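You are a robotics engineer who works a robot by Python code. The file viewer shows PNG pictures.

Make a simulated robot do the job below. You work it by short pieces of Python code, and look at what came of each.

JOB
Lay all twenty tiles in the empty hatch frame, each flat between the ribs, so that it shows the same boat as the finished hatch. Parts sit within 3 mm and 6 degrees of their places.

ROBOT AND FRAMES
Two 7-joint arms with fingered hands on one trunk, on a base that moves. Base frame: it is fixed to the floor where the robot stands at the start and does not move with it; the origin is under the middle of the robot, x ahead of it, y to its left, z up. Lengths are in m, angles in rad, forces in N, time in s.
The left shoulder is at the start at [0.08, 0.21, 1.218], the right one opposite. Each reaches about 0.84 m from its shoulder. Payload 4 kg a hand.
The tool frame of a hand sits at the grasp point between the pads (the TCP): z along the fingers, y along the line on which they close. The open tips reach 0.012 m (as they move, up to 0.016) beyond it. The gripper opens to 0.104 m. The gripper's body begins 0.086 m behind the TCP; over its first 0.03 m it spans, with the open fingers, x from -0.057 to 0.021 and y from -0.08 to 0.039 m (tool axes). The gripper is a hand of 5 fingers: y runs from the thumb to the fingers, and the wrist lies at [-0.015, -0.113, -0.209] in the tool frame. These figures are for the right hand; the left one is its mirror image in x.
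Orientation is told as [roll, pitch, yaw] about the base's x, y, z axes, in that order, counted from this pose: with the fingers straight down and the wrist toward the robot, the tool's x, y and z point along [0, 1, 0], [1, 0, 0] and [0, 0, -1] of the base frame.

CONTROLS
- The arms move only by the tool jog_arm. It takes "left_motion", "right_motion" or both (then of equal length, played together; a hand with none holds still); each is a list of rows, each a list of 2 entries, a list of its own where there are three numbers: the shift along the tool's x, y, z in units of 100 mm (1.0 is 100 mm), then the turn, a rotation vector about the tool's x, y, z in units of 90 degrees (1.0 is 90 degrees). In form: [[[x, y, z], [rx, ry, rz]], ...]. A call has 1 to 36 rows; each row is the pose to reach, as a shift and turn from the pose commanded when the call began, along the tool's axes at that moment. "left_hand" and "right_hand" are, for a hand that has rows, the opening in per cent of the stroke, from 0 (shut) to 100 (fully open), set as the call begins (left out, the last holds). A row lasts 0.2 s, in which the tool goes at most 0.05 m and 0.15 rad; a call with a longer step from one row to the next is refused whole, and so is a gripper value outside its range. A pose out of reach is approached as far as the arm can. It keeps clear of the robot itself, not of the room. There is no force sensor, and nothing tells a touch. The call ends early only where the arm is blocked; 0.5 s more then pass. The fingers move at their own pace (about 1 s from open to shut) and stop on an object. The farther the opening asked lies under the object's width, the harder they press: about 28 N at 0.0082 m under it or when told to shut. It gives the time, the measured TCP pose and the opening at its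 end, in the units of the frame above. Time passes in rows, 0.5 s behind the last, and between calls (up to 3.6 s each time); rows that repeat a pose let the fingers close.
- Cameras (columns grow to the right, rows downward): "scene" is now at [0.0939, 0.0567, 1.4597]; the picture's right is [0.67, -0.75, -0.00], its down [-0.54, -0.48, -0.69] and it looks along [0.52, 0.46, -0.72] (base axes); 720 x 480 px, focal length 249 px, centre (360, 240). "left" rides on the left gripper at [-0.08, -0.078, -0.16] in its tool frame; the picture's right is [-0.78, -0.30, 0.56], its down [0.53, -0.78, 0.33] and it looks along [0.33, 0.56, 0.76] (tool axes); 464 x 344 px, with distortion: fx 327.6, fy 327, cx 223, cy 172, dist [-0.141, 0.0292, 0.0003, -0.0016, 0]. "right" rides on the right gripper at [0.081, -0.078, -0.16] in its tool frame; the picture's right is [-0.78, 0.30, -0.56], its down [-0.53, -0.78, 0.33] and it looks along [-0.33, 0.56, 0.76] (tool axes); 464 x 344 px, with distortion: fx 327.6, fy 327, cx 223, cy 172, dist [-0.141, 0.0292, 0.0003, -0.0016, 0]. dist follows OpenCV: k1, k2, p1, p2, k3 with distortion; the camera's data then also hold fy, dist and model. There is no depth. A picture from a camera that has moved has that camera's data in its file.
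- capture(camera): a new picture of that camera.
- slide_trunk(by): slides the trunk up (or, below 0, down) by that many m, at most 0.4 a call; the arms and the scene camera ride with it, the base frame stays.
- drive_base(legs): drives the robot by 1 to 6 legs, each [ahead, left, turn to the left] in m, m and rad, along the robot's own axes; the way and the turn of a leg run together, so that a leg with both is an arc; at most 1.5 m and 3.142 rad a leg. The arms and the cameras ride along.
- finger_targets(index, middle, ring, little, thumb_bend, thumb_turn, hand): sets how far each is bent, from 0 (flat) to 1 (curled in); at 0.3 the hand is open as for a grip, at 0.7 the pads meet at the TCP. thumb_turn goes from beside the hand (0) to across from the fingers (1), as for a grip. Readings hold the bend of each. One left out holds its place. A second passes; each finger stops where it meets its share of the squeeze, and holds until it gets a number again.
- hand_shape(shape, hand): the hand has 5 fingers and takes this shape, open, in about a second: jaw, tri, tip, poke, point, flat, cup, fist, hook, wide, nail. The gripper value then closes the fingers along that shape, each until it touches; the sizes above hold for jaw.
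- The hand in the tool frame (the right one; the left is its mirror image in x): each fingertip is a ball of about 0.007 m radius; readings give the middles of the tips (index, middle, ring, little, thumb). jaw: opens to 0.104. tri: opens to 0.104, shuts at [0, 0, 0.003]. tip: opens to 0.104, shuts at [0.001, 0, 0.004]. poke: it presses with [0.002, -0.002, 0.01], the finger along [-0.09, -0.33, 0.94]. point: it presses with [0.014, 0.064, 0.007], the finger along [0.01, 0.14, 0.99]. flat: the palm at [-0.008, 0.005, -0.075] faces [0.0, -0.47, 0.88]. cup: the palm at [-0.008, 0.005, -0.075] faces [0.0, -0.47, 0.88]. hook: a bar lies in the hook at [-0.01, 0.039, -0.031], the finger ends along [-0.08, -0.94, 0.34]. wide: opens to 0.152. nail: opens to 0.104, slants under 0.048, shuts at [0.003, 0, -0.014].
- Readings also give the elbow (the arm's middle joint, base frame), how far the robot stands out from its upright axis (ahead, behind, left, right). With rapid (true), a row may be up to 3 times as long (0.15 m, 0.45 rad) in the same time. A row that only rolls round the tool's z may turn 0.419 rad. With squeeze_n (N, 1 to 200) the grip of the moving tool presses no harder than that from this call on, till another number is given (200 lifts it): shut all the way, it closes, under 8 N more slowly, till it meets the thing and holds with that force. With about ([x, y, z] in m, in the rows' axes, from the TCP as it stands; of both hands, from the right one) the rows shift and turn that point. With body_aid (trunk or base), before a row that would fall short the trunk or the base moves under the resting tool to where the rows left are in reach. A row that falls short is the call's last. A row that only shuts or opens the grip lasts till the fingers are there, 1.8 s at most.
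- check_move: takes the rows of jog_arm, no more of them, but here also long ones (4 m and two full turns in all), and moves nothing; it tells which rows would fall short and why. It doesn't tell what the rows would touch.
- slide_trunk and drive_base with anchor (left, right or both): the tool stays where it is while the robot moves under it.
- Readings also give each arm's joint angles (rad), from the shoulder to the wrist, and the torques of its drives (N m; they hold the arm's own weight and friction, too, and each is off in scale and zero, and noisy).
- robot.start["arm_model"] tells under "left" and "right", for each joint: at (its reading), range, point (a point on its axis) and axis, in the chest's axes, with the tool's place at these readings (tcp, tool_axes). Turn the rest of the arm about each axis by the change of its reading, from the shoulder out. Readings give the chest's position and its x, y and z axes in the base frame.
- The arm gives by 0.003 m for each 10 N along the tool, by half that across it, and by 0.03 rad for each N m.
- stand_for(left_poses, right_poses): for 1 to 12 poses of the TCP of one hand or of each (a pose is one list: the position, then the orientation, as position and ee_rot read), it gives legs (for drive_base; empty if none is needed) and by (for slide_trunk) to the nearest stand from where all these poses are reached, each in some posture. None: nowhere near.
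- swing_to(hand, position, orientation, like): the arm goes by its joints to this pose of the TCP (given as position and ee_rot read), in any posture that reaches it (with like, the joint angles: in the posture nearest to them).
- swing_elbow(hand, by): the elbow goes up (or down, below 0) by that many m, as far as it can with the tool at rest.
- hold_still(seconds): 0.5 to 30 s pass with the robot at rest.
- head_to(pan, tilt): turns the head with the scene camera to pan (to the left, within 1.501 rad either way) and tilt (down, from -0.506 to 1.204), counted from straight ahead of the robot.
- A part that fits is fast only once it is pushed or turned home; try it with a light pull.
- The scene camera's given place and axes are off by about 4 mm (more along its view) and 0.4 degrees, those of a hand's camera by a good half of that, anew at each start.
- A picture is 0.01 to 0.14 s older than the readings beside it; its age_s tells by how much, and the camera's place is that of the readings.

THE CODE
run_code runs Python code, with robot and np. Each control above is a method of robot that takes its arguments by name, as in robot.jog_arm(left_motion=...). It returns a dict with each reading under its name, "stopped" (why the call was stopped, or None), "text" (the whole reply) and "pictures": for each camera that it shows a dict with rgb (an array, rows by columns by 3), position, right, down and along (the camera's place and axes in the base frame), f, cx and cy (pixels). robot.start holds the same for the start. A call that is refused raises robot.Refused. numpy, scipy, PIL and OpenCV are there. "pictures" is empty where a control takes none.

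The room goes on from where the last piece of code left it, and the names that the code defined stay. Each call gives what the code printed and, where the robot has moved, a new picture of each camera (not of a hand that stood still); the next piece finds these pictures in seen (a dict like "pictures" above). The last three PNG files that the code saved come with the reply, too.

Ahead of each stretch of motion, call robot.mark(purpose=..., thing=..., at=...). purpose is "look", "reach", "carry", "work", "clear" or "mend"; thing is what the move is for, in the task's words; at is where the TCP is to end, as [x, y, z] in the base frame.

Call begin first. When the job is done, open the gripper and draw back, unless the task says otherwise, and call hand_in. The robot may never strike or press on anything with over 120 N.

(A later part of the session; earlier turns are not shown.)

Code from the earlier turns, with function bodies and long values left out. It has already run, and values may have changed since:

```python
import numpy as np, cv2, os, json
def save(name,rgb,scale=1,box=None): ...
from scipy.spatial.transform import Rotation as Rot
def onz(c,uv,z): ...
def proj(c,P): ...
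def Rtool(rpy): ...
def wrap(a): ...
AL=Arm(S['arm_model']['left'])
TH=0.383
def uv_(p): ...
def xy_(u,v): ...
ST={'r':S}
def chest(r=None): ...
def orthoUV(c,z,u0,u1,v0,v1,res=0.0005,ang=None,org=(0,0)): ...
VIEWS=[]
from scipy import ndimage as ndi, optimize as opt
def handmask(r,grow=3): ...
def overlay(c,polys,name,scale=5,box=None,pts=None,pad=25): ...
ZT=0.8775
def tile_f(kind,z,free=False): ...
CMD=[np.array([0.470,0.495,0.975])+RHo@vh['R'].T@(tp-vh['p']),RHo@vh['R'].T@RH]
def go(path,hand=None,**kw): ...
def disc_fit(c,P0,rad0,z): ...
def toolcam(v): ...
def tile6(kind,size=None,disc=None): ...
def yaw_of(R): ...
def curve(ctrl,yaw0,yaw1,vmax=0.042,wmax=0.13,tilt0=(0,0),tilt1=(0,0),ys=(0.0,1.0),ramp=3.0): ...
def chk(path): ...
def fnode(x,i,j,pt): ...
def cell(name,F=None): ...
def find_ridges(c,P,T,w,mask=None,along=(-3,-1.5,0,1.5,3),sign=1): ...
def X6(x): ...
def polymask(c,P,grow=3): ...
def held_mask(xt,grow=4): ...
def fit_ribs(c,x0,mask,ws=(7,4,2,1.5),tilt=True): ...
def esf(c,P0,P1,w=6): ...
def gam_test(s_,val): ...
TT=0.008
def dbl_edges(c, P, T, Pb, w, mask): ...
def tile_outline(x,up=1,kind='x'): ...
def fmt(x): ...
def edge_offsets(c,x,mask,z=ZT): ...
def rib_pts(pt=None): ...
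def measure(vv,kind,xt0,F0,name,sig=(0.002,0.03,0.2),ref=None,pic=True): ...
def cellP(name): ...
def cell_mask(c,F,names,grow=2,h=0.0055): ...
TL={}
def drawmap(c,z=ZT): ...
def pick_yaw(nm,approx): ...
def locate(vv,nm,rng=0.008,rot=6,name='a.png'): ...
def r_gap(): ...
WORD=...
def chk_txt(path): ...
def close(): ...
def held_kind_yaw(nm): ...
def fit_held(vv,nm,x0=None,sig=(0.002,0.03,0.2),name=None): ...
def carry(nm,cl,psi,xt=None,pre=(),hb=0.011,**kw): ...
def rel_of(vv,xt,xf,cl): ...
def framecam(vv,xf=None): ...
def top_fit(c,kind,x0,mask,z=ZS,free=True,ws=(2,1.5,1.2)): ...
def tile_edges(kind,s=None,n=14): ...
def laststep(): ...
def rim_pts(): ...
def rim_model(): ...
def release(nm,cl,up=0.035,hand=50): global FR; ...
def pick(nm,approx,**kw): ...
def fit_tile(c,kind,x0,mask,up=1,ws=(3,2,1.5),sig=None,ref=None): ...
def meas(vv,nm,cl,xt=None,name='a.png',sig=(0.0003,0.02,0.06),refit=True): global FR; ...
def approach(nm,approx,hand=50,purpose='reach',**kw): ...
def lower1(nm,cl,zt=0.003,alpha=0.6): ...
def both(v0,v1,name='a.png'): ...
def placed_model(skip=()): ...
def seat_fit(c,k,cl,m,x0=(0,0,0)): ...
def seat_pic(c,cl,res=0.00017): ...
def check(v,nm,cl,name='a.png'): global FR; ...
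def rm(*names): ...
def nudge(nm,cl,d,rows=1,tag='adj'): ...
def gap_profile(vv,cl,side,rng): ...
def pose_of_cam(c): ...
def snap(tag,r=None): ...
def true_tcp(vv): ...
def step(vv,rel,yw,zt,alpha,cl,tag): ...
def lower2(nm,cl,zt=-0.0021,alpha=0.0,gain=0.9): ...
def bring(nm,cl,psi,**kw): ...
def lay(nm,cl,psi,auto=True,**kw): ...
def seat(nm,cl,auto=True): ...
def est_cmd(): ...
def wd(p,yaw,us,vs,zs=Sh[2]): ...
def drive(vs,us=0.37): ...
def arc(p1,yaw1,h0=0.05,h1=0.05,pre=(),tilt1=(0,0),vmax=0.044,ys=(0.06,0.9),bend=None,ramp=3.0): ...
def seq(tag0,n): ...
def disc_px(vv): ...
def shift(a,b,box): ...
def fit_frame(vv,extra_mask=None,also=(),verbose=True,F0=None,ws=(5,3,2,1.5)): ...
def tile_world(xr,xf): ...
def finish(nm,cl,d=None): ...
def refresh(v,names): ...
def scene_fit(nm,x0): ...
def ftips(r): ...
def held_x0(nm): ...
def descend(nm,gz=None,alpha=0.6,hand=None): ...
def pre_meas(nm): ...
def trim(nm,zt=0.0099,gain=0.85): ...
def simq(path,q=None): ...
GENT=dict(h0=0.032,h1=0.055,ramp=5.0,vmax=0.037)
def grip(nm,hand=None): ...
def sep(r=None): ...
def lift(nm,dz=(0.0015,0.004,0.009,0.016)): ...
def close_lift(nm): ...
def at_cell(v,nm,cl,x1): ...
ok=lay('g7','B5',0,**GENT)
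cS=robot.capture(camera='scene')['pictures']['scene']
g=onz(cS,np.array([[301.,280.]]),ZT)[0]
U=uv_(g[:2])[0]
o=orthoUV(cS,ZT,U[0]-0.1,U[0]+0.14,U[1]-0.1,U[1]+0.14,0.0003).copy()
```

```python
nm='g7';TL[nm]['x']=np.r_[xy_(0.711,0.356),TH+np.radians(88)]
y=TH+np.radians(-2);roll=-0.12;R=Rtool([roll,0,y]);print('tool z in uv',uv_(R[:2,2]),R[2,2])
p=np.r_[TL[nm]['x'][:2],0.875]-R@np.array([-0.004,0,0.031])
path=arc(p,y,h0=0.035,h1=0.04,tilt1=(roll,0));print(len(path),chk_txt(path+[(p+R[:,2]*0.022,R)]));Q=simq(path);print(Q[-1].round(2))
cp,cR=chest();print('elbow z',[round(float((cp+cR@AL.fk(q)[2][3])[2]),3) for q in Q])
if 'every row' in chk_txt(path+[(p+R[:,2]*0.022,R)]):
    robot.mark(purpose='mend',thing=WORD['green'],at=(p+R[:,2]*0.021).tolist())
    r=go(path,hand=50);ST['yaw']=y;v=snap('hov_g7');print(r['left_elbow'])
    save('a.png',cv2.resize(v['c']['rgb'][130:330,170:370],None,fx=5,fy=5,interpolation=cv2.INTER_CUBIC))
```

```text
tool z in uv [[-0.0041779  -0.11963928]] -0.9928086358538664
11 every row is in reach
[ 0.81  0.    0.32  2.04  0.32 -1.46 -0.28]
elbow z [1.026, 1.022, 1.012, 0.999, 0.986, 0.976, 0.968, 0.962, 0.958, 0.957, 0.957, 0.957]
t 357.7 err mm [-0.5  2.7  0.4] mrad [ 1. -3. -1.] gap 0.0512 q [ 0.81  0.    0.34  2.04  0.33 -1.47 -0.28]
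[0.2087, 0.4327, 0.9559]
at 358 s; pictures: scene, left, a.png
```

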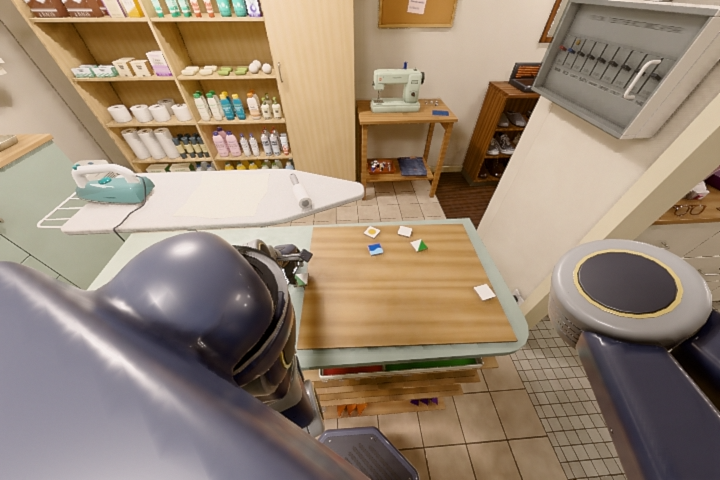

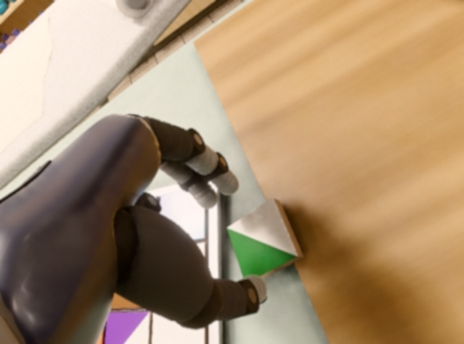

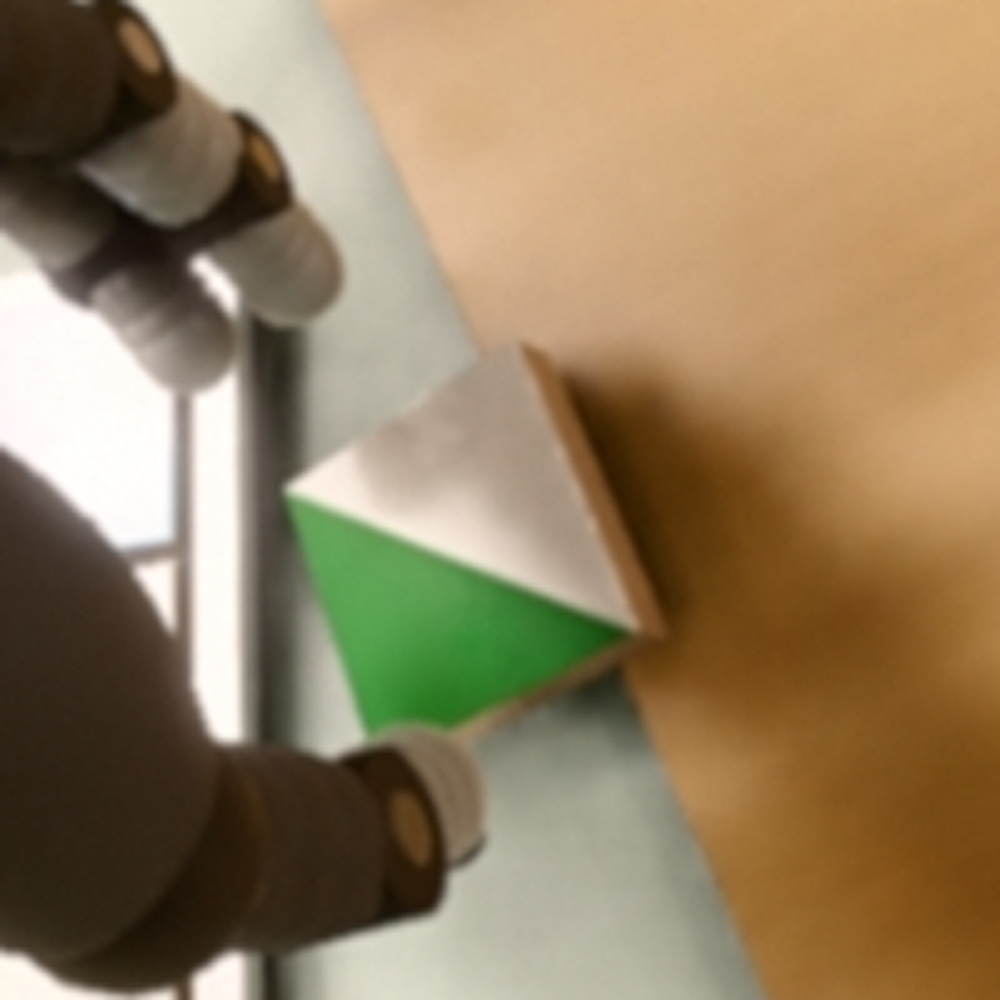

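```python
v=VIEWS[-1]; c=v['c']
cv=lambda x,y:(170+(x+.5)/5-.5,130+(y+.5)/5-.5)
Cs=np.array([cv(285,490),cv(522,343),cv(636,631)]);h=0.02125
# tile frame with k=1: far-left=(+h,-h), far-right=(-h,-h), near-right=(-h,+h)
Pm=np.array([[h,-h,0],[-h,-h,0],[-h,h,0]])
x0=np.r_[TL['g7']['x'],0.875,0,0]
def rs(x):
    R,t=X6(x);return np.r_[(proj(c,Pm@R.T+t)-Cs).ravel(),(x[3]-0.875)/0.003]
x0=opt.least_squares(rs,x0,x_scale=[1e-3,1e-3,.02,1e-3,.05,.05]).x;print(fmt(x0))
be=onz(c,np.array([cv(325,0),cv(478,345),cv(628,678),cv(770,995)]),0.8695);print('board edge uv',uv_(be[:,:2]))
for sz in (0.004,0.0005):
    x,inf=fit_tile(c,'green',x0,handmask(v['r'],1),up=1,ws=(2.5,1.5,1.2),sig=(sz,0.3,0.3));R,t=X6(x)
    n=R[:,2];print(fmt(x),inf,'normal uv',uv_(n[:2]),'centre uv',uv_(t[:2]))
    Bc=np.array([[h,-h,-TT],[-h,-h,-TT],[-h,h,-TT],[h,h,-TT]])@R.T+t;print(np.c_[uv_(Bc[:,:2]),Bc[:,2]].round(4))
overlay(c,tile_outline(x),'a.png',6,box=(205,180,325,300));XG=x.copy()
```

```text
xyz [526.93 597.34 874.62] yaw,tx,ty [107.85 -11.53  -0.33]
board edge uv [[0.80775972 0.33893486]
 [0.73895266 0.34167893]
 [0.68769631 0.34316129]
 [0.64721725 0.34416455]]
xyz [527.49 597.6  873.15] yaw,tx,ty [108.48 -11.71  -4.41] {'rms': 0.38, 'n': 79, 'per': [-0.19, 0.26, -0.09, 0.09, -0.5, None, 'size', np.float64(42.74)]} normal uv [[0.00493228 0.21663045]] centre uv [[0.71259221 0.3571756 ]]
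[[0.735  0.3749 0.8609]
 [0.7325 0.3335 0.8701]
 [0.6901 0.336  0.8698]
 [0.6926 0.3774 0.8606]]
xyz [527.15 597.17 874.53] yaw,tx,ty [108.62 -12.48  -3.8 ] {'rms': 0.41, 'n': 79, 'per': [-0.29, 0.2, -0.12, 0.02, -0.49, None, 'size', np.float64(42.76)]} normal uv [[0.01962037 0.22481056]] centre uv [[0.71212306 0.35690219]]
[[0.7344 0.3745 0.8618]
 [0.732  0.3332 0.8714]
 [0.6896 0.3357 0.8717]
 [0.6919 0.377  0.8621]]
at 358 s; pictures: a.png
```

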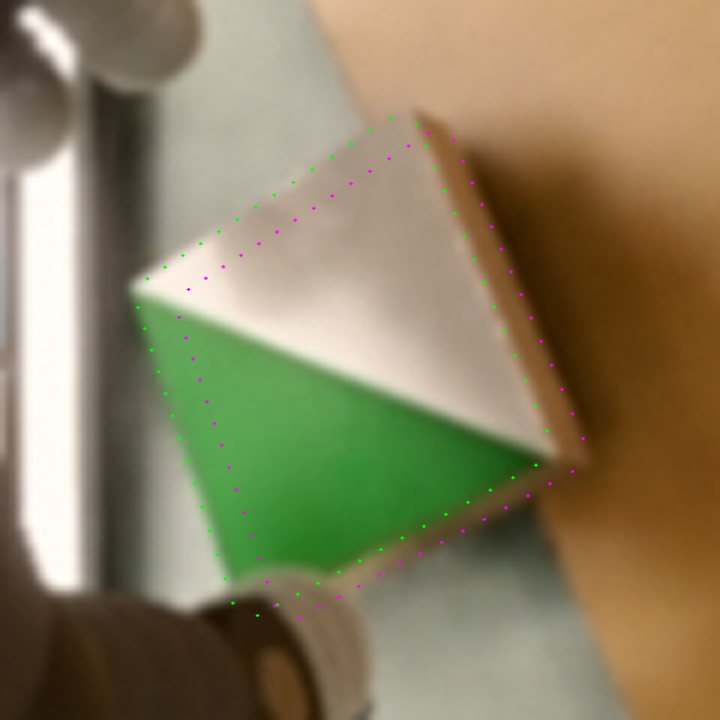

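```python
re_=onz(c,np.array([cv(240,330),cv(243,740)]),0.8708);RE=uv_(re_[:,:2]);print('rim edge',RE)
XG=np.array([0.5272,0.5972,np.radians(108.55),0.8744,np.radians(-12.3),np.radians(-4.0)])
Rt_,tt_=X6(XG);Rg=Rot.from_rotvec([XG[4],XG[5],0]).as_matrix()@Rtool([0,0,XG[2]-np.pi/2])
G=np.array([-0.003,-0.0005,0.0098]);pg=tt_-Rg@G
for nme,f in (('index',[-0.0087,0.033,0.004]),('middle',[0.0087,0.033,0.004]),('middle nail',[0.013,0.035,0.013]),('thumb',[0,-0.034,0.003])):
    w=pg+Rg@f;U=uv_(w[:2])[0];d=RE[1]-RE[0];d/=np.linalg.norm(d);print(nme,U.round(4),w[2].round(4),'to rim mm',round(1000*float(np.cross(d,U-RE[0])),1))
pm=0.5*(v['p']+v['p_read']);print(v['p'],v['p_read'],CMD[0])
Rc=Rg@v['R'].T@CMD[1];d=pg-np.r_[v['p'][:2],pm[2]];tg=CMD[0]+d+0.6*(pm-CMD[0])-[0,0,0.0004]
n=-Rg[:,2];path=[(tg+n*0.014,Rot.from_rotvec(0.7*Rot.from_matrix(Rc@CMD[1].T).as_rotvec()).as_matrix()@CMD[1]),(tg+n*0.005,Rc),(tg,Rc)]
print(chk_txt(path),np.round(Rot.from_matrix(Rc@CMD[1].T).as_rotvec(),3),np.round((tg-CMD[0])*1000,1))
```

```text
rim edge [[0.76092698 0.3731367 ]
 [0.7039736  0.39457076]]
index [0.7454 0.3507] 0.8813 to rim mm 26.5
middle [0.7464 0.3676] 0.8774 to rim mm 10.3
middle nail [0.7485 0.3697] 0.8676 to rim mm 7.6
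thumb [0.679  0.3633] 0.8804 to rim mm 38.0
[0.52525644 0.60418349 0.905107  ] [0.5233 0.6058 0.9057] [0.52382702 0.60313265 0.90529822]
every row is in reach [-0.101 -0.031 -0.026] [  1.1  -0.9 -22.5]
at 358 s; pictures: scene
```

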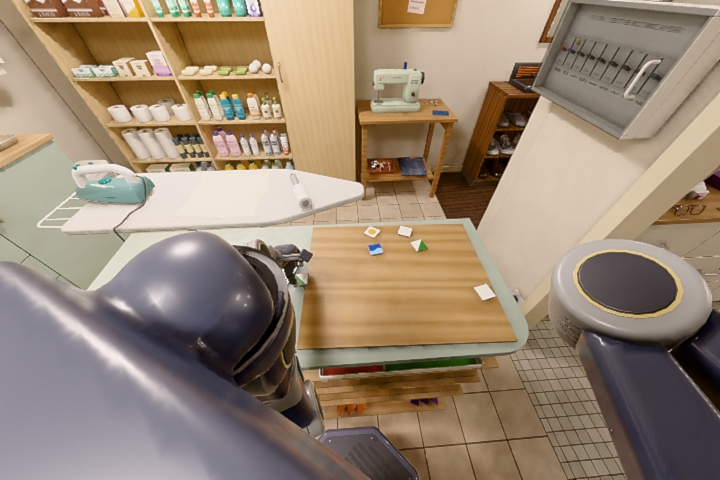

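```python
r=go(path);ST['yaw']=XG[2]-np.pi/2;v=snap('pre_g7')
def tilt_meas(v):
    x,inf=fit_tile(v['c'],'green',XG,handmask(v['r'],1),up=1,ws=(3,1.5,1.2),sig=(1e-5,0.01,0.01));R,t=X6(x)
    loc=v['R'].T@(t-v['p']);zc=loc[2];loc[2]+=0.5*(v['p_read'][2]-v['p'][2]);M=v['R'].T@R
    print('tile in tool',np.round(loc*1000,1),'cam z',round(zc*1000,1),'normal',np.round(np.degrees(M[:2,2]),1),'yaw',round(np.degrees(float(wrap(4*np.arctan2(M[1,0],M[0,0])))/4),1),inf['rms'],ftips(v['r']))
    x2,inf2=fit_tile(v['c'],'green',x,handmask(v['r'],1),up=1,ws=(1.5,1.2),sig=(0.004,0.2,0.2));R2,t2=X6(x2);M=v['R'].T@R2
    print(' free',np.round(v['R'].T@(t2-v['p'])*1000,1),np.round(np.degrees(M[:2,2]),1),inf2['rms'],fmt(x2))
    overlay(v['c'],tile_outline(x),'a.png',6,box=(190,175,310,295));TL['g7']['loc']=loc;TL['g7']['k']=1;return loc
loc=tilt_meas(v)
```

```text
t 358.6 err mm [-0.3  1.   0.1] mrad [ 1. -1.  1.] gap 0.0512 q [ 0.85 -0.01  0.37  1.95  0.46 -1.43 -0.35]
tile in tool [-2.4  0.1  9.7] cam z 10.1 normal [ 0.1 -0.3] yaw 0.1 0.38 [[-8.8, 32.9, 4.1], [8.9, 32.8, 4.0], [-0.2, -33.7, 2.5]]
 free [-2.4 -0.1 10. ] [ 0.2 -1.6] 0.31 xyz [526.42 598.42 874.48] yaw,tx,ty [108.4  -11.92  -5.52]
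at 359 s; pictures: scene, left, a.png
```

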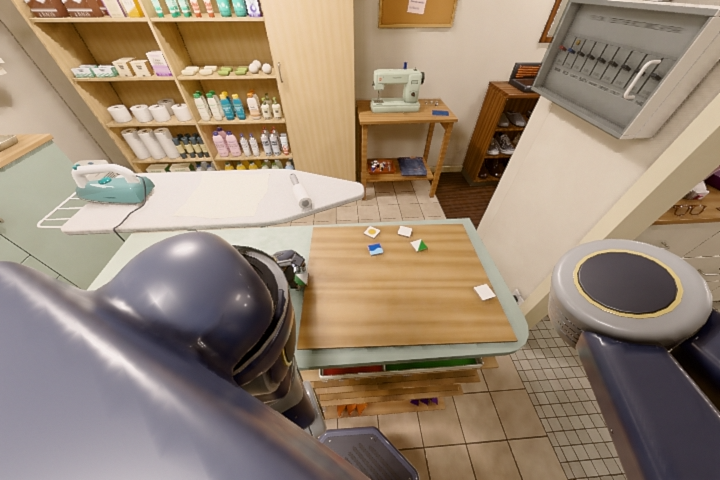

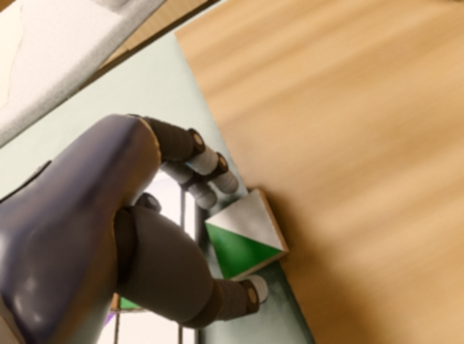

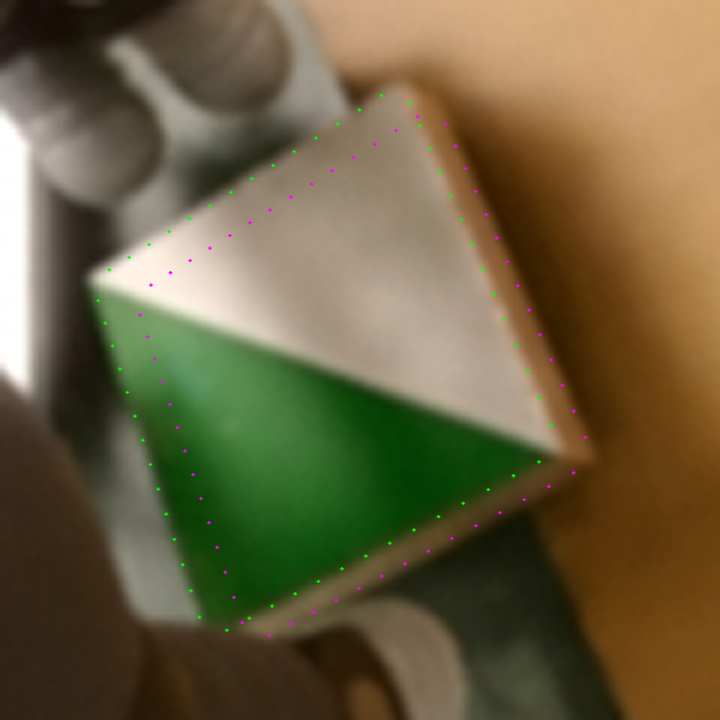

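```python
p0,R_=CMD[0].copy(),CMD[1].copy()
r=go([(p0,R_)],hand=0,squeeze_n=5);print(ftips(r),r['left_bend'],sep())
v=snap('grip_g7');x,it=fit_held(v,'g7',sig=(0.0003,0.02,0.06),name='a.png')
```

```text
t 359.9 err mm [-0.4  1.2  1.4] mrad [ 1. -5.  2.] gap 0.0231 q [ 0.85 -0.01  0.37  1.95  0.46 -1.43 -0.35]
[[-8.9, 18.2, 4.1], [8.8, 20.1, 3.6], [0.3, -23.2, 4.2]] [0.61, 0.6, 0.95, 0.96, 0.61, 1.0] 0.04235
held xyz [-3.04 -4.66 11.33] yaw,tx,ty [-0.84  0.39 -0.09] 0.34 64 [0.58, 0.21, -0.01, -0.12, 0.3, None, 'size', np.float64(42.74)]
at 360 s; pictures: scene, left, a.png
```

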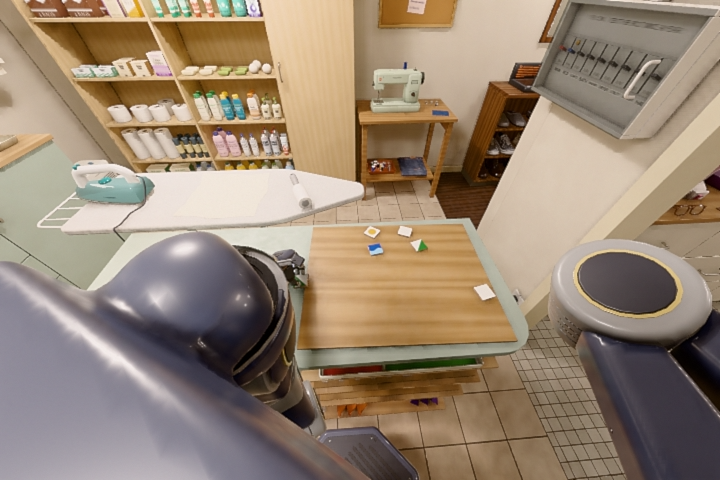

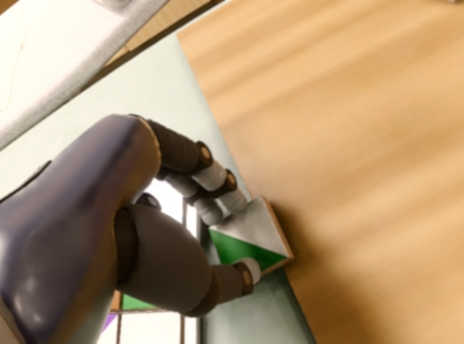

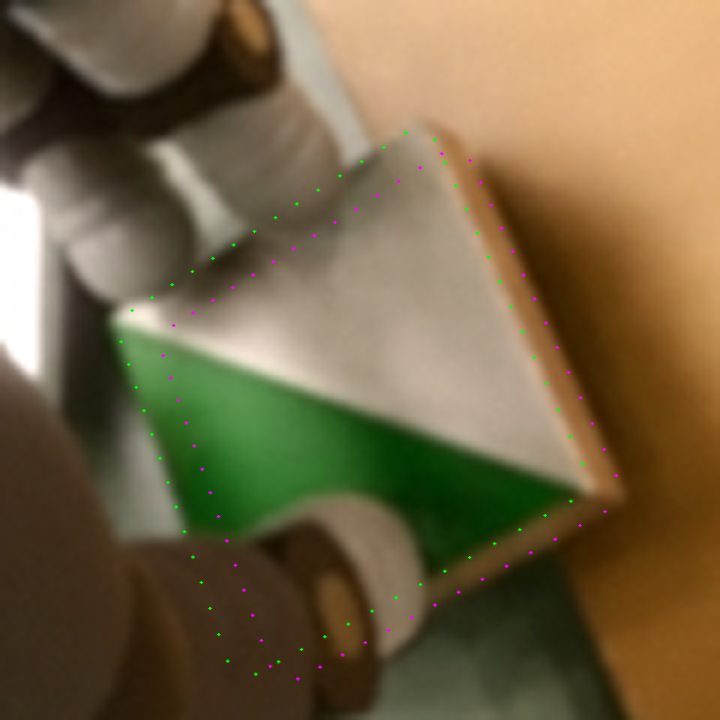

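```python
p0,R_=CMD[0].copy(),CMD[1].copy();n=-R_[:,2]
robot.mark(purpose='carry',thing=WORD['green'],at=(p0+[0,0,0.016]).tolist())
r=go([(p0+n*min(d,0.004)+[0,0,max(d-0.004,0)],R_) for d in (0.0,0.0015,0.004,0.009,0.016)],squeeze_n=3);print(ftips(r),r['left_bend'],sep())
v=snap('lift_g7');ST['xt'],it=fit_held(v,'g7',sig=(0.0003,0.02,0.06),name='a.png')
```

```text
t 361.3 err mm [-0.9 -0.6  1. ] mrad [1. 0. 3.] gap 0.0236 q [ 0.85  0.02  0.38  1.99  0.46 -1.5  -0.34]
[[-7.1, 17.4, 4.0], [8.9, 21.4, 5.3], [0.5, -21.8, 2.9]] [0.61, 0.59, 0.99, 1.0, 0.6, 1.0] 0.0412
held xyz [-2.59 -4.09 11.28] yaw,tx,ty [1.37 0.7  0.37] 0.37 64 [0.51, 0.01, -0.08, -0.22, 0.16, None, 'size', np.float64(42.72)]
at 361 s; pictures: scene, left, a.png
```

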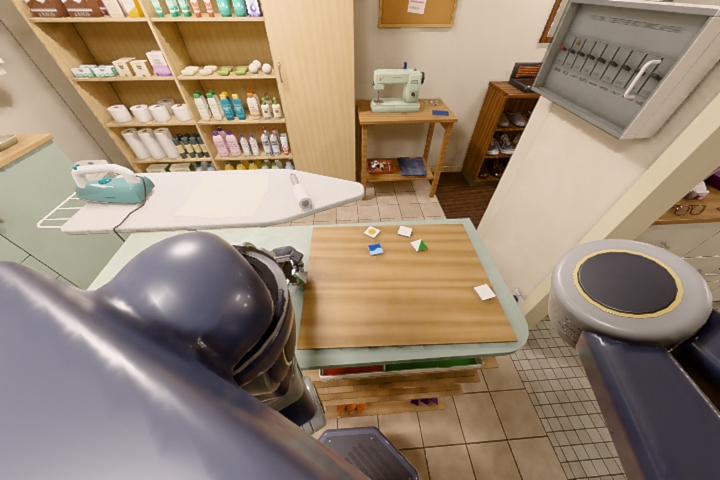

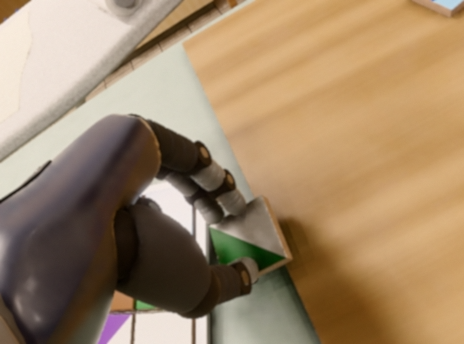

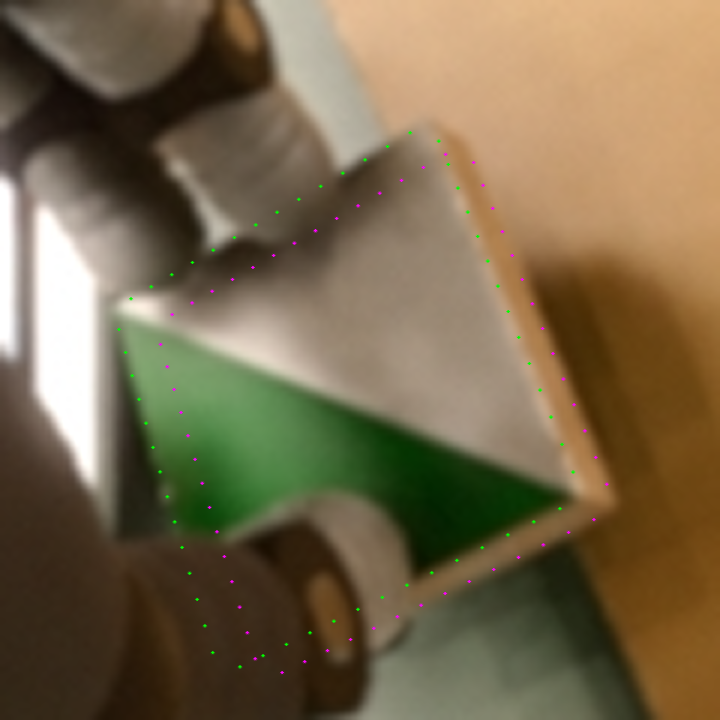

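```python
SLOW=dict(h0=0.04,h1=0.04,ramp=4.0,vmax=0.021)
ok=lay('g7','B5',0,ys=(0.03,0.6),**SLOW);print(ok)
```

```text
t 366.7 err mm [-0.2 -0.3  1.3] mrad [ 2. -2.  2.] gap 0.0236 q [ 1.64  0.74  0.56  1.16  0.27 -1.66 -1.31]
held xyz [-2.74 -4.16 11.3 ] yaw,tx,ty [ 1.37  0.21 -0.31] 0.29 62 [0.55, 0.01, 0.01, -0.27, 0.17, None, 'size', np.float64(42.64)]
frame xyz [ 300.31 1003.38  870.73] yaw,tx,ty [17.89  0.02 -0.23] 0.23 [5, 37, 40]
bottom centre rel. B5 [-0.13 -1.35 12.33] yaw 0.14 normal lean deg [ 0.5 -0.1]
t 367.6 err mm [-0.4  0.7 -1.3] mrad [ 3. -1. -1.] gap 0.0236 q [ 1.65  0.73  0.56  1.14  0.27 -1.64 -1.32]
frame xyz [ 299.1  1002.57  870.63] yaw,tx,ty [17.94  0.06 -0.21] 0.29 [0, 33, 35]
bottom centre rel. B5 [-0.3   0.02  2.31] yaw 0.11 normal lean deg [ 0.5 -0.1]
step cmd [-0.3  1.  -8.2] done [ -0.2   1.4 -10. ] err before [-0.8 -0.6  1.9]
t 368.3 err mm [-0.7  0.1  0.9] mrad [ 2. -2.  2.] gap 0.0236 q [ 1.65  0.73  0.56  1.14  0.28 -1.63 -1.33]
frame xyz [ 297.68 1002.9   870.62] yaw,tx,ty [17.95  0.07 -0.2 ] 0.29 [0, 30, 33]
bottom centre rel. B5 [ 0.27 -0.34 -0.99] yaw 0.18 normal lean deg [ 0.5 -0.1]
step cmd [ 0.3 -0.  -4.4] done [ 0.6 -0.4 -3.3] err before [-0.6 -0.2  0.1]
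t 370.5 err mm [-1.6  1.8  1.1] mrad [ 3. -1.  2.] gap 0.0515 q [ 1.65  0.77  0.55  1.19  0.26 -1.71 -1.28]
frame xyz [ 298.34 1002.34  870.61] yaw,tx,ty [18.    0.04 -0.19] 0.24 [0, 39, 70]
B5 lies at [-0.46 -0.17] mm 0.63 deg; rms 0.29 [0.03, 0.03, 0.23, 0.23, -0.36, None]
True
at 371 s; pictures: scene, left, b.png, a.png
```

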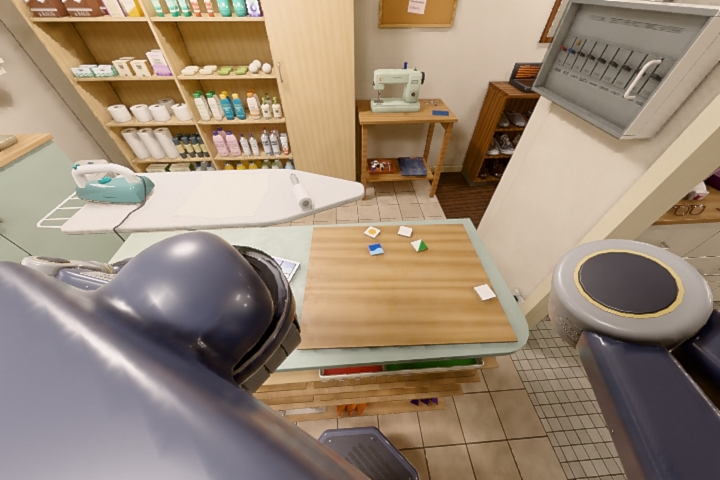

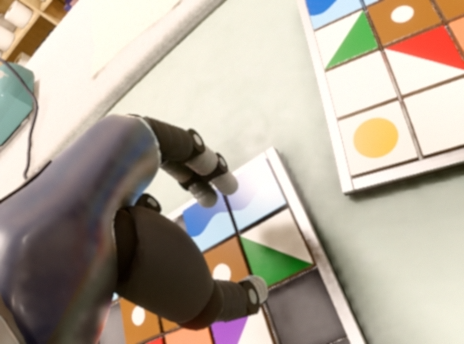

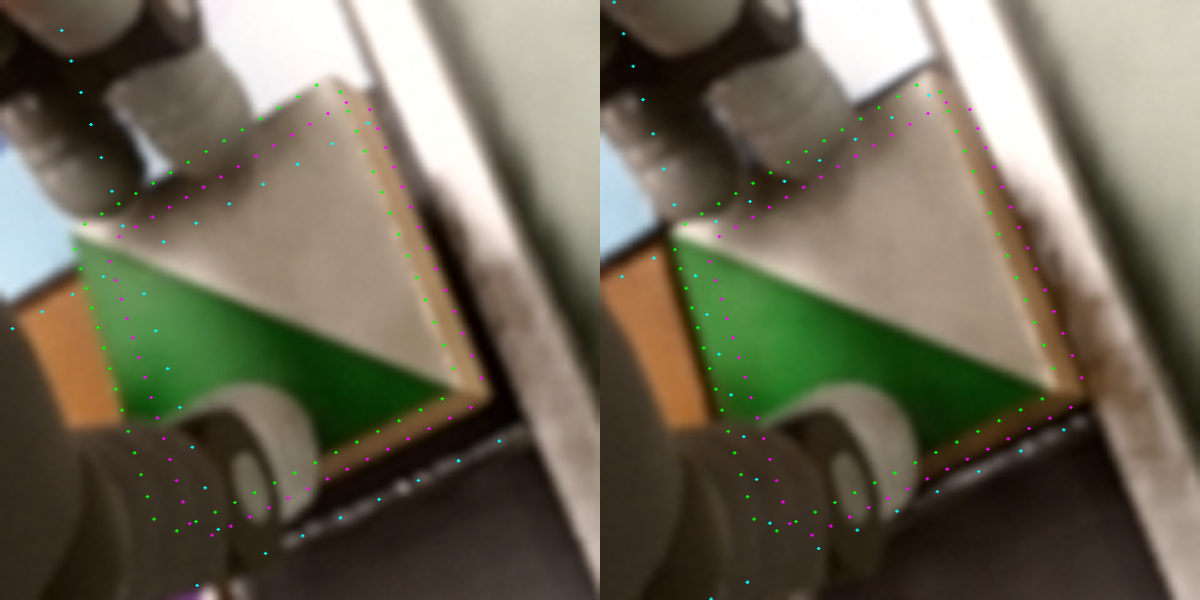

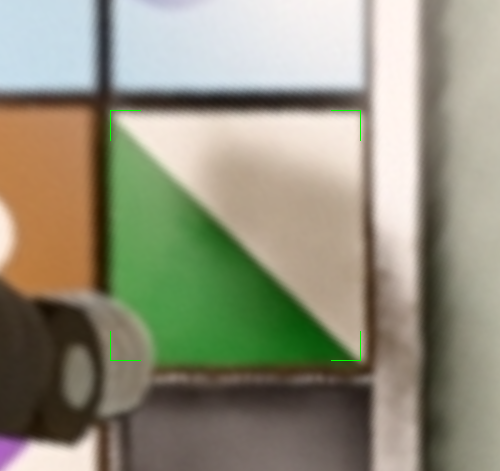

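```python
def lift(nm,dz=(0.0,0.0015,0.004,0.009,0.016)):
    p0,R_=CMD[0].copy(),CMD[1].copy();g0=r_gap()
    robot.mark(purpose='carry',thing=WORD[TL[nm]['kind']],at=(p0+[0,0,0.016]).tolist())
    r=go([(p0+[0,0,d],R_) for d in dz],squeeze_n=3);print('gap',g0,'->',r_gap(),ftips(r),r['left_bend'])
    if sep()<0.039: print('tile lost');return False
    v=snap('lift_'+nm);ST['xt'],it=fit_held(v,nm,sig=(0.0003,0.02,0.06),name='a.png');return True
def close_lift(nm):
    p0,R_=CMD[0].copy(),CMD[1].copy()
    r=go([(p0,R_)],hand=0,squeeze_n=5);g0=r_gap();print(ftips(r),r['left_bend'],'z',r['left_position'][2])
    if not(0.040<sep()<0.0455 and g0<0.0305): print('odd gap');return False
    return lift(nm)
def at_cell(v,nm,cl,x1):
    if sep()<0.039: print('tile lost');return None
    x2,it=fit_held(v,nm,x1,sig=(0.0003,0.02,0.06));d=x2-x1
    ST['agree']=np.abs(d[:2]).max()<0.0007 and abs(d[2])<0.027
    ST['xt']=0.4*x1+0.6*x2 if ST['agree'] else x2;ST['it']=it
    _,ST['rel'],ST['yw']=meas(v,nm,cl,ST['xt'],name='b.png',refit=False);return v
_arc=arc
def arc(p1,yaw1,**kw):
    while True:
        path=_arc(p1,yaw1,**kw)
        if len(path)<=36: return path
        kw['vmax']=kw.get('vmax',0.044)+0.0005
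def held_x0(nm): return np.array([-0.003,-0.004,0.02,0.0113,0.004,0.004])
GZ=0.8866;GOFF=np.array([-0.0035,0,0.])
def trim(nm,zt=0.0098,gain=0.85):
    loc=TL[nm]['loc'];d=CMD[1]@np.array([0.5*(loc[0]-GOFF[0]),0.8*(loc[1]+0.0005),gain*(loc[2]-zt)])
    go([(CMD[0]+d,CMD[1].copy())]);loc=pre_meas(nm)
    if not(abs(loc[0]-GOFF[0])<0.003 and abs(loc[1])<0.003 and 0.009<loc[2]<0.0108): print('not centred');return False
    return close_lift(nm)
def grip(nm,hand=None):
    loc=descend(nm,hand=hand)
    if TL[nm]['inf2']['rms']>0.6 or abs(loc[0]-GOFF[0])>0.004 or abs(loc[1])>0.004: print('look first');return False
    if not(abs(loc[0]-GOFF[0])<0.003 and abs(loc[1])<0.003 and 0.0091<loc[2]<0.0107): return trim(nm,gain=0.8)
    return close_lift(nm)
ok=pick('w3',-24);print(ok,TL['w3'].get('k'),ST['r']['left_elbow'])
```

```text
t 375.7 err mm [-0.4 -2.1  0.4] mrad [-1.  2.  0.] gap 0.0515 q [ 0.23  0.81  0.03  0.96 -0.1  -1.13  0.13]
w3 at [0.8294 0.3405] shift mm [1.3 2.5] deg -0.1 rms 0.16 69 [0.12, -0.01, -0.11, 0.08, None, None, 'size', np.float64(43.32)]
t 376.7 err mm [ 1.9 -0.5  0.3] mrad [ 0.  4. -1.] gap 0.0515 q [ 0.24  0.81  0.03  0.91 -0.09 -1.07  0.11]
tile in tool [-4.5 -2.   9. ] (cam z 9.0 ) dyaw 0.2 0.11
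t 377.2 err mm [1.  0.3 0.1] mrad [ 0.  3. -1.] gap 0.0515 q [ 0.24  0.8   0.03  0.92 -0.09 -1.08  0.12]
tile in tool [-3.2 -0.1 10.2] (cam z 11.0 ) dyaw 0.3 0.14
t 378.7 err mm [ 0.6 -1.5  1.1] mrad [ 0.  3. -1.] gap 0.0241 q [ 0.24  0.8   0.03  0.92 -0.09 -1.08  0.12]
[[-9.5, 18.5, 4.1], [7.4, 21.2, 4.4], [-0.2, -23.3, 3.3]] [0.61, 0.59, 0.96, 0.97, 0.6, 1.0] z 0.888
t 380.1 err mm [ 0.7 -1.2  0.8] mrad [ 0.  3. -1.] gap 0.0229 q [ 0.24  0.81  0.03  0.96 -0.09 -1.12  0.11]
gap 0.0241 -> 0.0229 [[-8.0, 17.4, 4.2], [8.7, 21.7, 4.3], [0.5, -22.2, 3.6]] [0.62, 0.59, 0.99, 1.0, 0.61, 1.0]
held xyz [-3.63 -4.53 11.26] yaw,tx,ty [2.47 0.42 0.59] 0.18 50 [-0.07, 0.07, 0.05, -0.03, None, None, 'size', np.float64(42.96)]
True 0 [0.426, 0.4098, 1.0342]
at 380 s; pictures: scene, left, a.png
```

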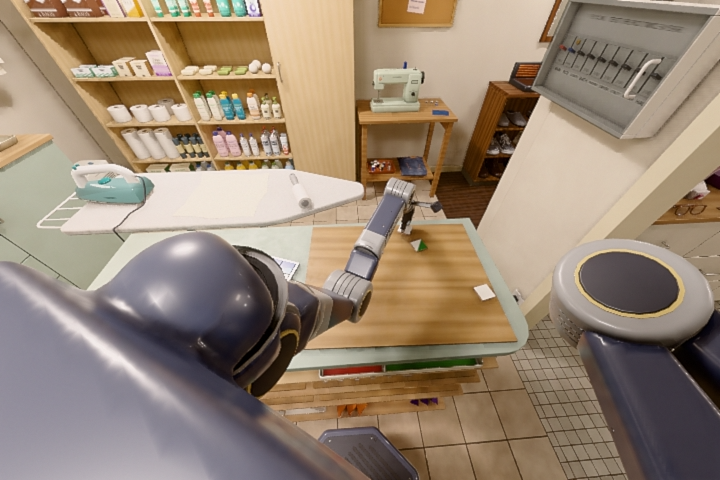

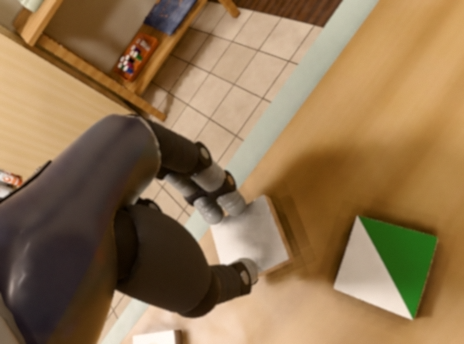

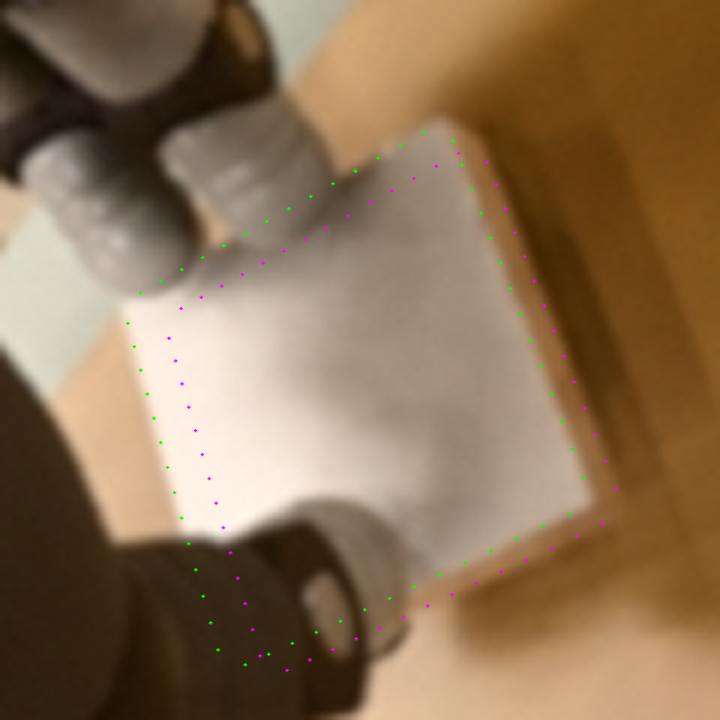

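```python
refresh(VIEWS[-1],['g6'])
SLOW=dict(h0=0.032,h1=0.04,ramp=3.0,vmax=0.021)
ok=lay('w3','C5',0,**SLOW);print(ok)
```

```text
g6 at [0.7758 0.2809] shift mm [-0.2  1.6] deg -0.5 rms 0.31 70 [-0.38, 0.08, -0.08, 0.44, -0.25, None, 'size', np.float64(42.53)]
t 388.4 err mm [1.3 0.7 0.9] mrad [-2.  0. -0.] gap 0.0001 q [ 1.69  0.71  0.62  1.23  0.26 -1.74 -1.38]
tile lost
look first
False
at 388 s; pictures: scene, left
```

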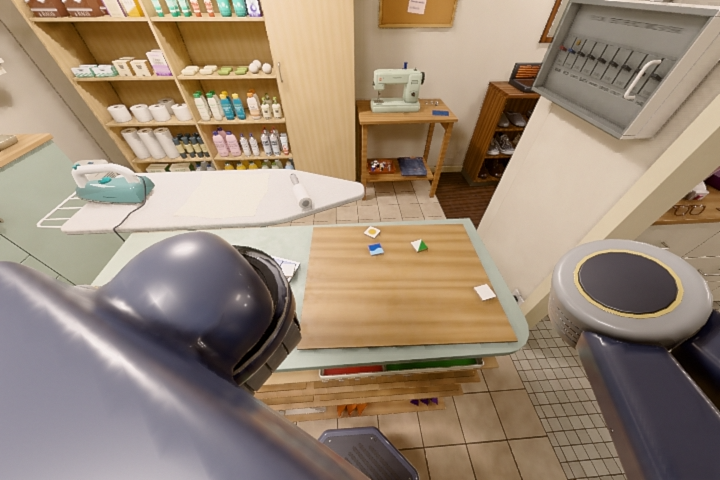

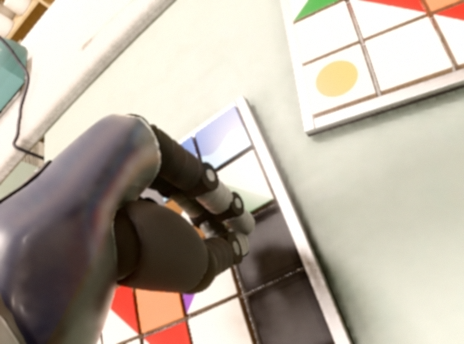

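```python
cS=robot.capture(camera='scene')['pictures']['scene']
g=onz(cS,np.array([[289.,267.]]),0.884)[0];U=uv_(g[:2])[0];print(g,U)
o=orthoUV(cS,0.884,U[0]-0.1,U[0]+0.1,U[1]-0.1,U[1]+0.1,0.00025).copy();save('s.png',o)
save('a.png',cv2.resize(cS['rgb'][240:300,255:325],None,fx=12,fy=12,interpolation=cv2.INTER_CUBIC))
r=ST['r'];print(r['chest position'],r['left_elbow'],r['trunk travel left (down, up)'])
print([(v['tag'],v['r']['chest position'][2]) for v in VIEWS[-40:]])
```

```text
[0.55592913 0.65582536 0.884     ] [0.76073586 0.40055592]
[0.0705, 0.2846, 1.2581] [0.2917, 0.6154, 1.02] [-0.633, 0.207]
[('inA4', 1.2564), ('afterA4', 1.2564), ('hov_v16', 1.2575), ('pre_v16', 1.2575), ('lift_v16', 1.257), ('hov_A5', 1.258), ('hov_v16', 1.2574), ('pre_v16', 1.2574), ('grip_v16', 1.2574), ('hov_v16', 1.2574), ('pre_v16', 1.2574), ('pre_v16', 1.2574), ('grip_v16', 1.2574), ('lift_v16', 1.2574), ('pre_v16', 1.2574), ('pre_v16', 1.2574), ('lift_v16', 1.2574), ('hov_A5', 1.2574), ('lowA5', 1.2574), ('inA5', 1.2575), ('adjA5', 1.2574), ('adjA5', 1.2574), ('afterA5', 1.2574), ('hov_g7', 1.2572), ('pre_g7', 1.2572), ('lift_g7', 1.2572), ('hov_B5', 1.257), ('hov_g7', 1.2569), ('pre_g7', 1.2569), ('grip_g7', 1.2569), ('lift_g7', 1.2569), ('hov_B5', 1.2581), ('lowB5', 1.2581), ('inB5', 1.2581), ('afterB5', 1.2581), ('hov_w3', 1.2567), ('pre_w3', 1.2567), ('pre_w3', 1.2567), ('lift_w3', 1.2567), ('hov_C5', 1.2581)]
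at 388 s; pictures: s.png, a.png
```

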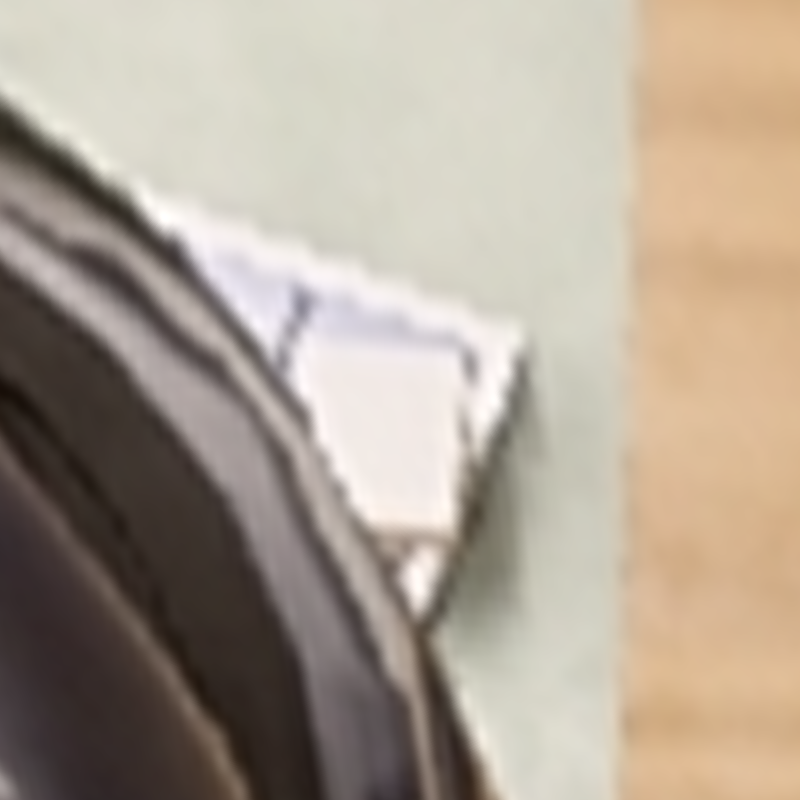

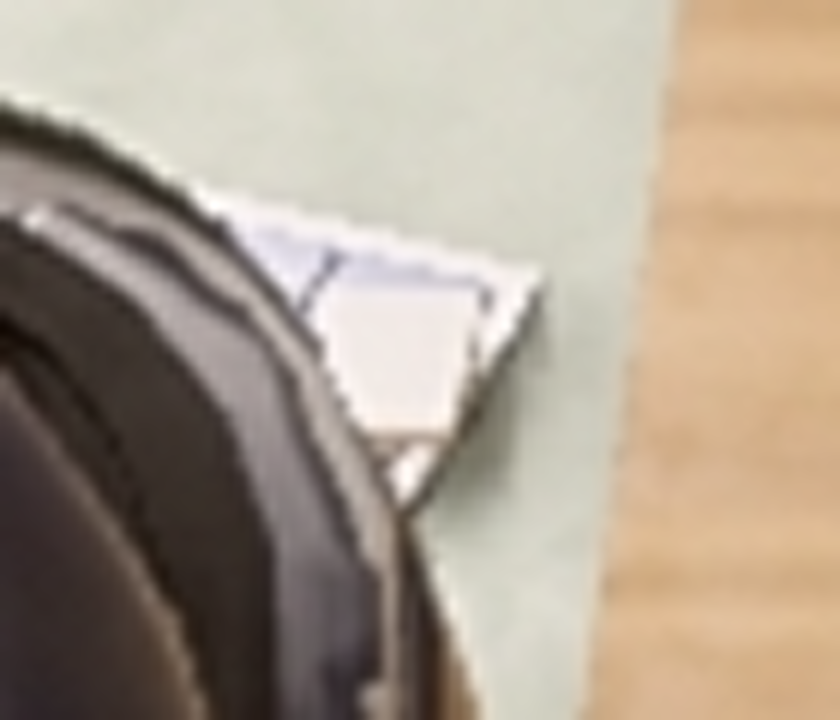

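```python
nm='w3';TL[nm]['x']=np.r_[xy_(0.742,0.402),TH+np.radians(-3)];TL[nm]['zt']=0.8836
y=TH+np.radians(-3);R=Rtool([0,0,y]);p=np.r_[TL[nm]['x'][:2],0.8836+0.03]-R@GOFF
path=arc(p,y,h0=0.035,h1=0.035);txt=chk_txt(path+[(p-[0,0,0.021],R)]);print(len(path),txt)
if 'every row' in txt:
    robot.mark(purpose='mend',thing=WORD['white'],at=(p-[0,0,0.0205]).tolist())
    r=go(path,hand=50);ST['yaw']=y;v=snap('hov_w3');print(r['left_elbow'])
    save('a.png',cv2.resize(v['c']['rgb'][130:330,170:370],None,fx=5,fy=5,interpolation=cv2.INTER_CUBIC))
```

```text
11 every row is in reach
t 391.0 err mm [ 0.8  0.8 -0.8] mrad [3. 1. 3.] gap 0.0515 q [ 0.78  0.16  0.42  1.95  0.21 -1.5  -0.42]
[0.2533, 0.4461, 0.9568]
at 391 s; pictures: scene, left, a.png
```

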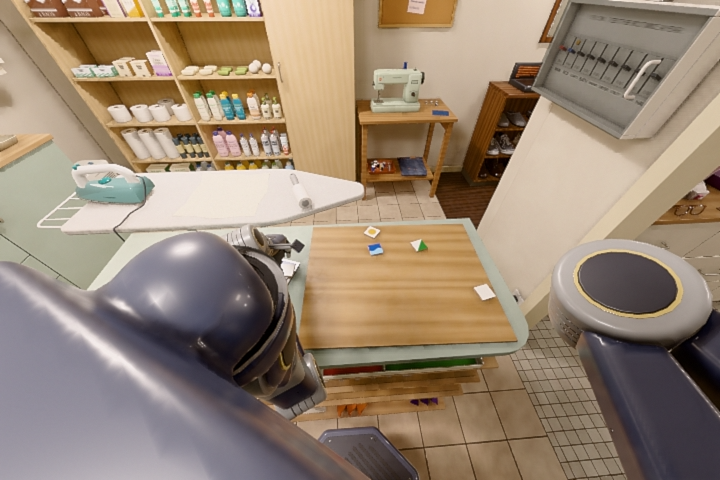

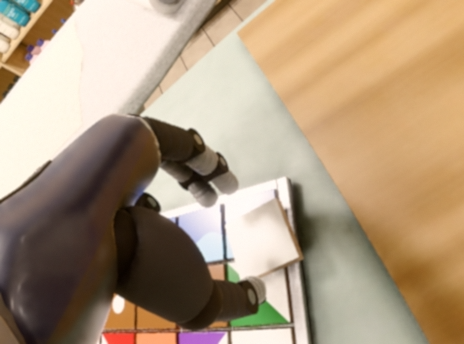

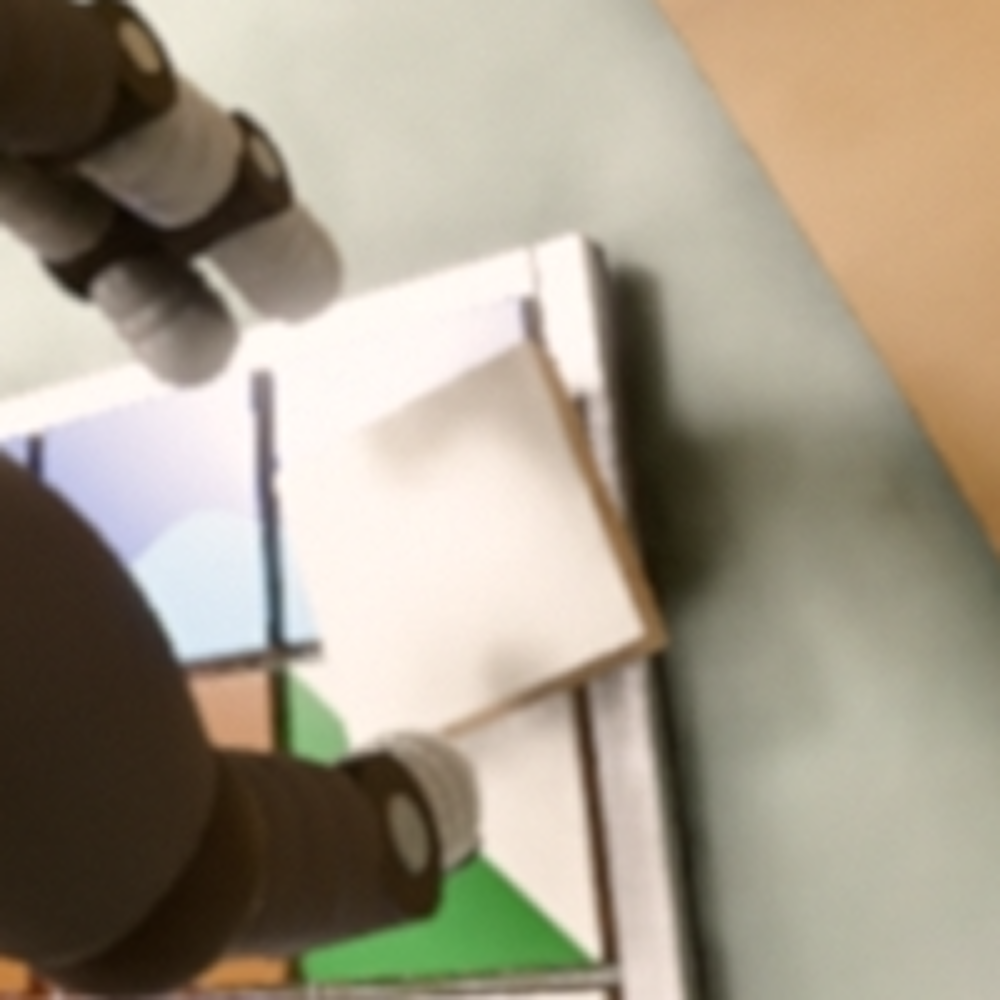

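```python
v=VIEWS[-1];c=v['c'];Z3=0.8836
Cw=onz(c,np.array([cv(525,343),cv(645,634)]),Z3);d=Cw[0]-Cw[1];a=np.arctan2(d[1],d[0]);print('side',np.linalg.norm(d),np.degrees(a-TH))
ctr=Cw.mean(0)[:2]+0.02125*np.array([-np.sin(a),np.cos(a)])
for sg in ((0.004,0.001,0.001),(0.004,0.1,0.1),(1e-5,1e-4,1e-4)):
    x,inf=fit_tile(c,'white',[ctr[0],ctr[1],a,Z3,0,0],handmask(v['r'],1),up=1,ws=(2,1.5,1.2),sig=sg);print(fmt(x),inf)
overlay(c,tile_outline(x),'a.png',6,box=(205,180,325,300));TL['w3']['seen']=x[:3].copy();TL['w3']['x']=x[:3].copy()
print(np.round(v['R'].T@(x[[0,1,3]]-v['p'])*1000,1))
```

```text
side 0.04233570558451021 -5.043544479787034
xyz [539.16 649.84 885.28] yaw,tx,ty [15.99  0.    0.  ] {'rms': 0.34, 'n': 63, 'per': [0.06, 0.3, 0.17, -0.04, None, None, 'size', np.float64(42.81)]}
xyz [539.19 649.86 885.31] yaw,tx,ty [16.01  0.77  0.3 ] {'rms': 0.31, 'n': 62, 'per': [0.09, 0.1, 0.1, 0.01, None, None, 'size', np.float64(42.75)]}
xyz [539.59 650.62 883.6 ] yaw,tx,ty [15.88  0.    0.  ] {'rms': 0.33, 'n': 61, 'per': [0.05, 0.5, 0.13, -0.04, None, None, 'size', np.float64(43.08)]}
[-3.3  0.  31.7]
at 391 s; pictures: a.png
```

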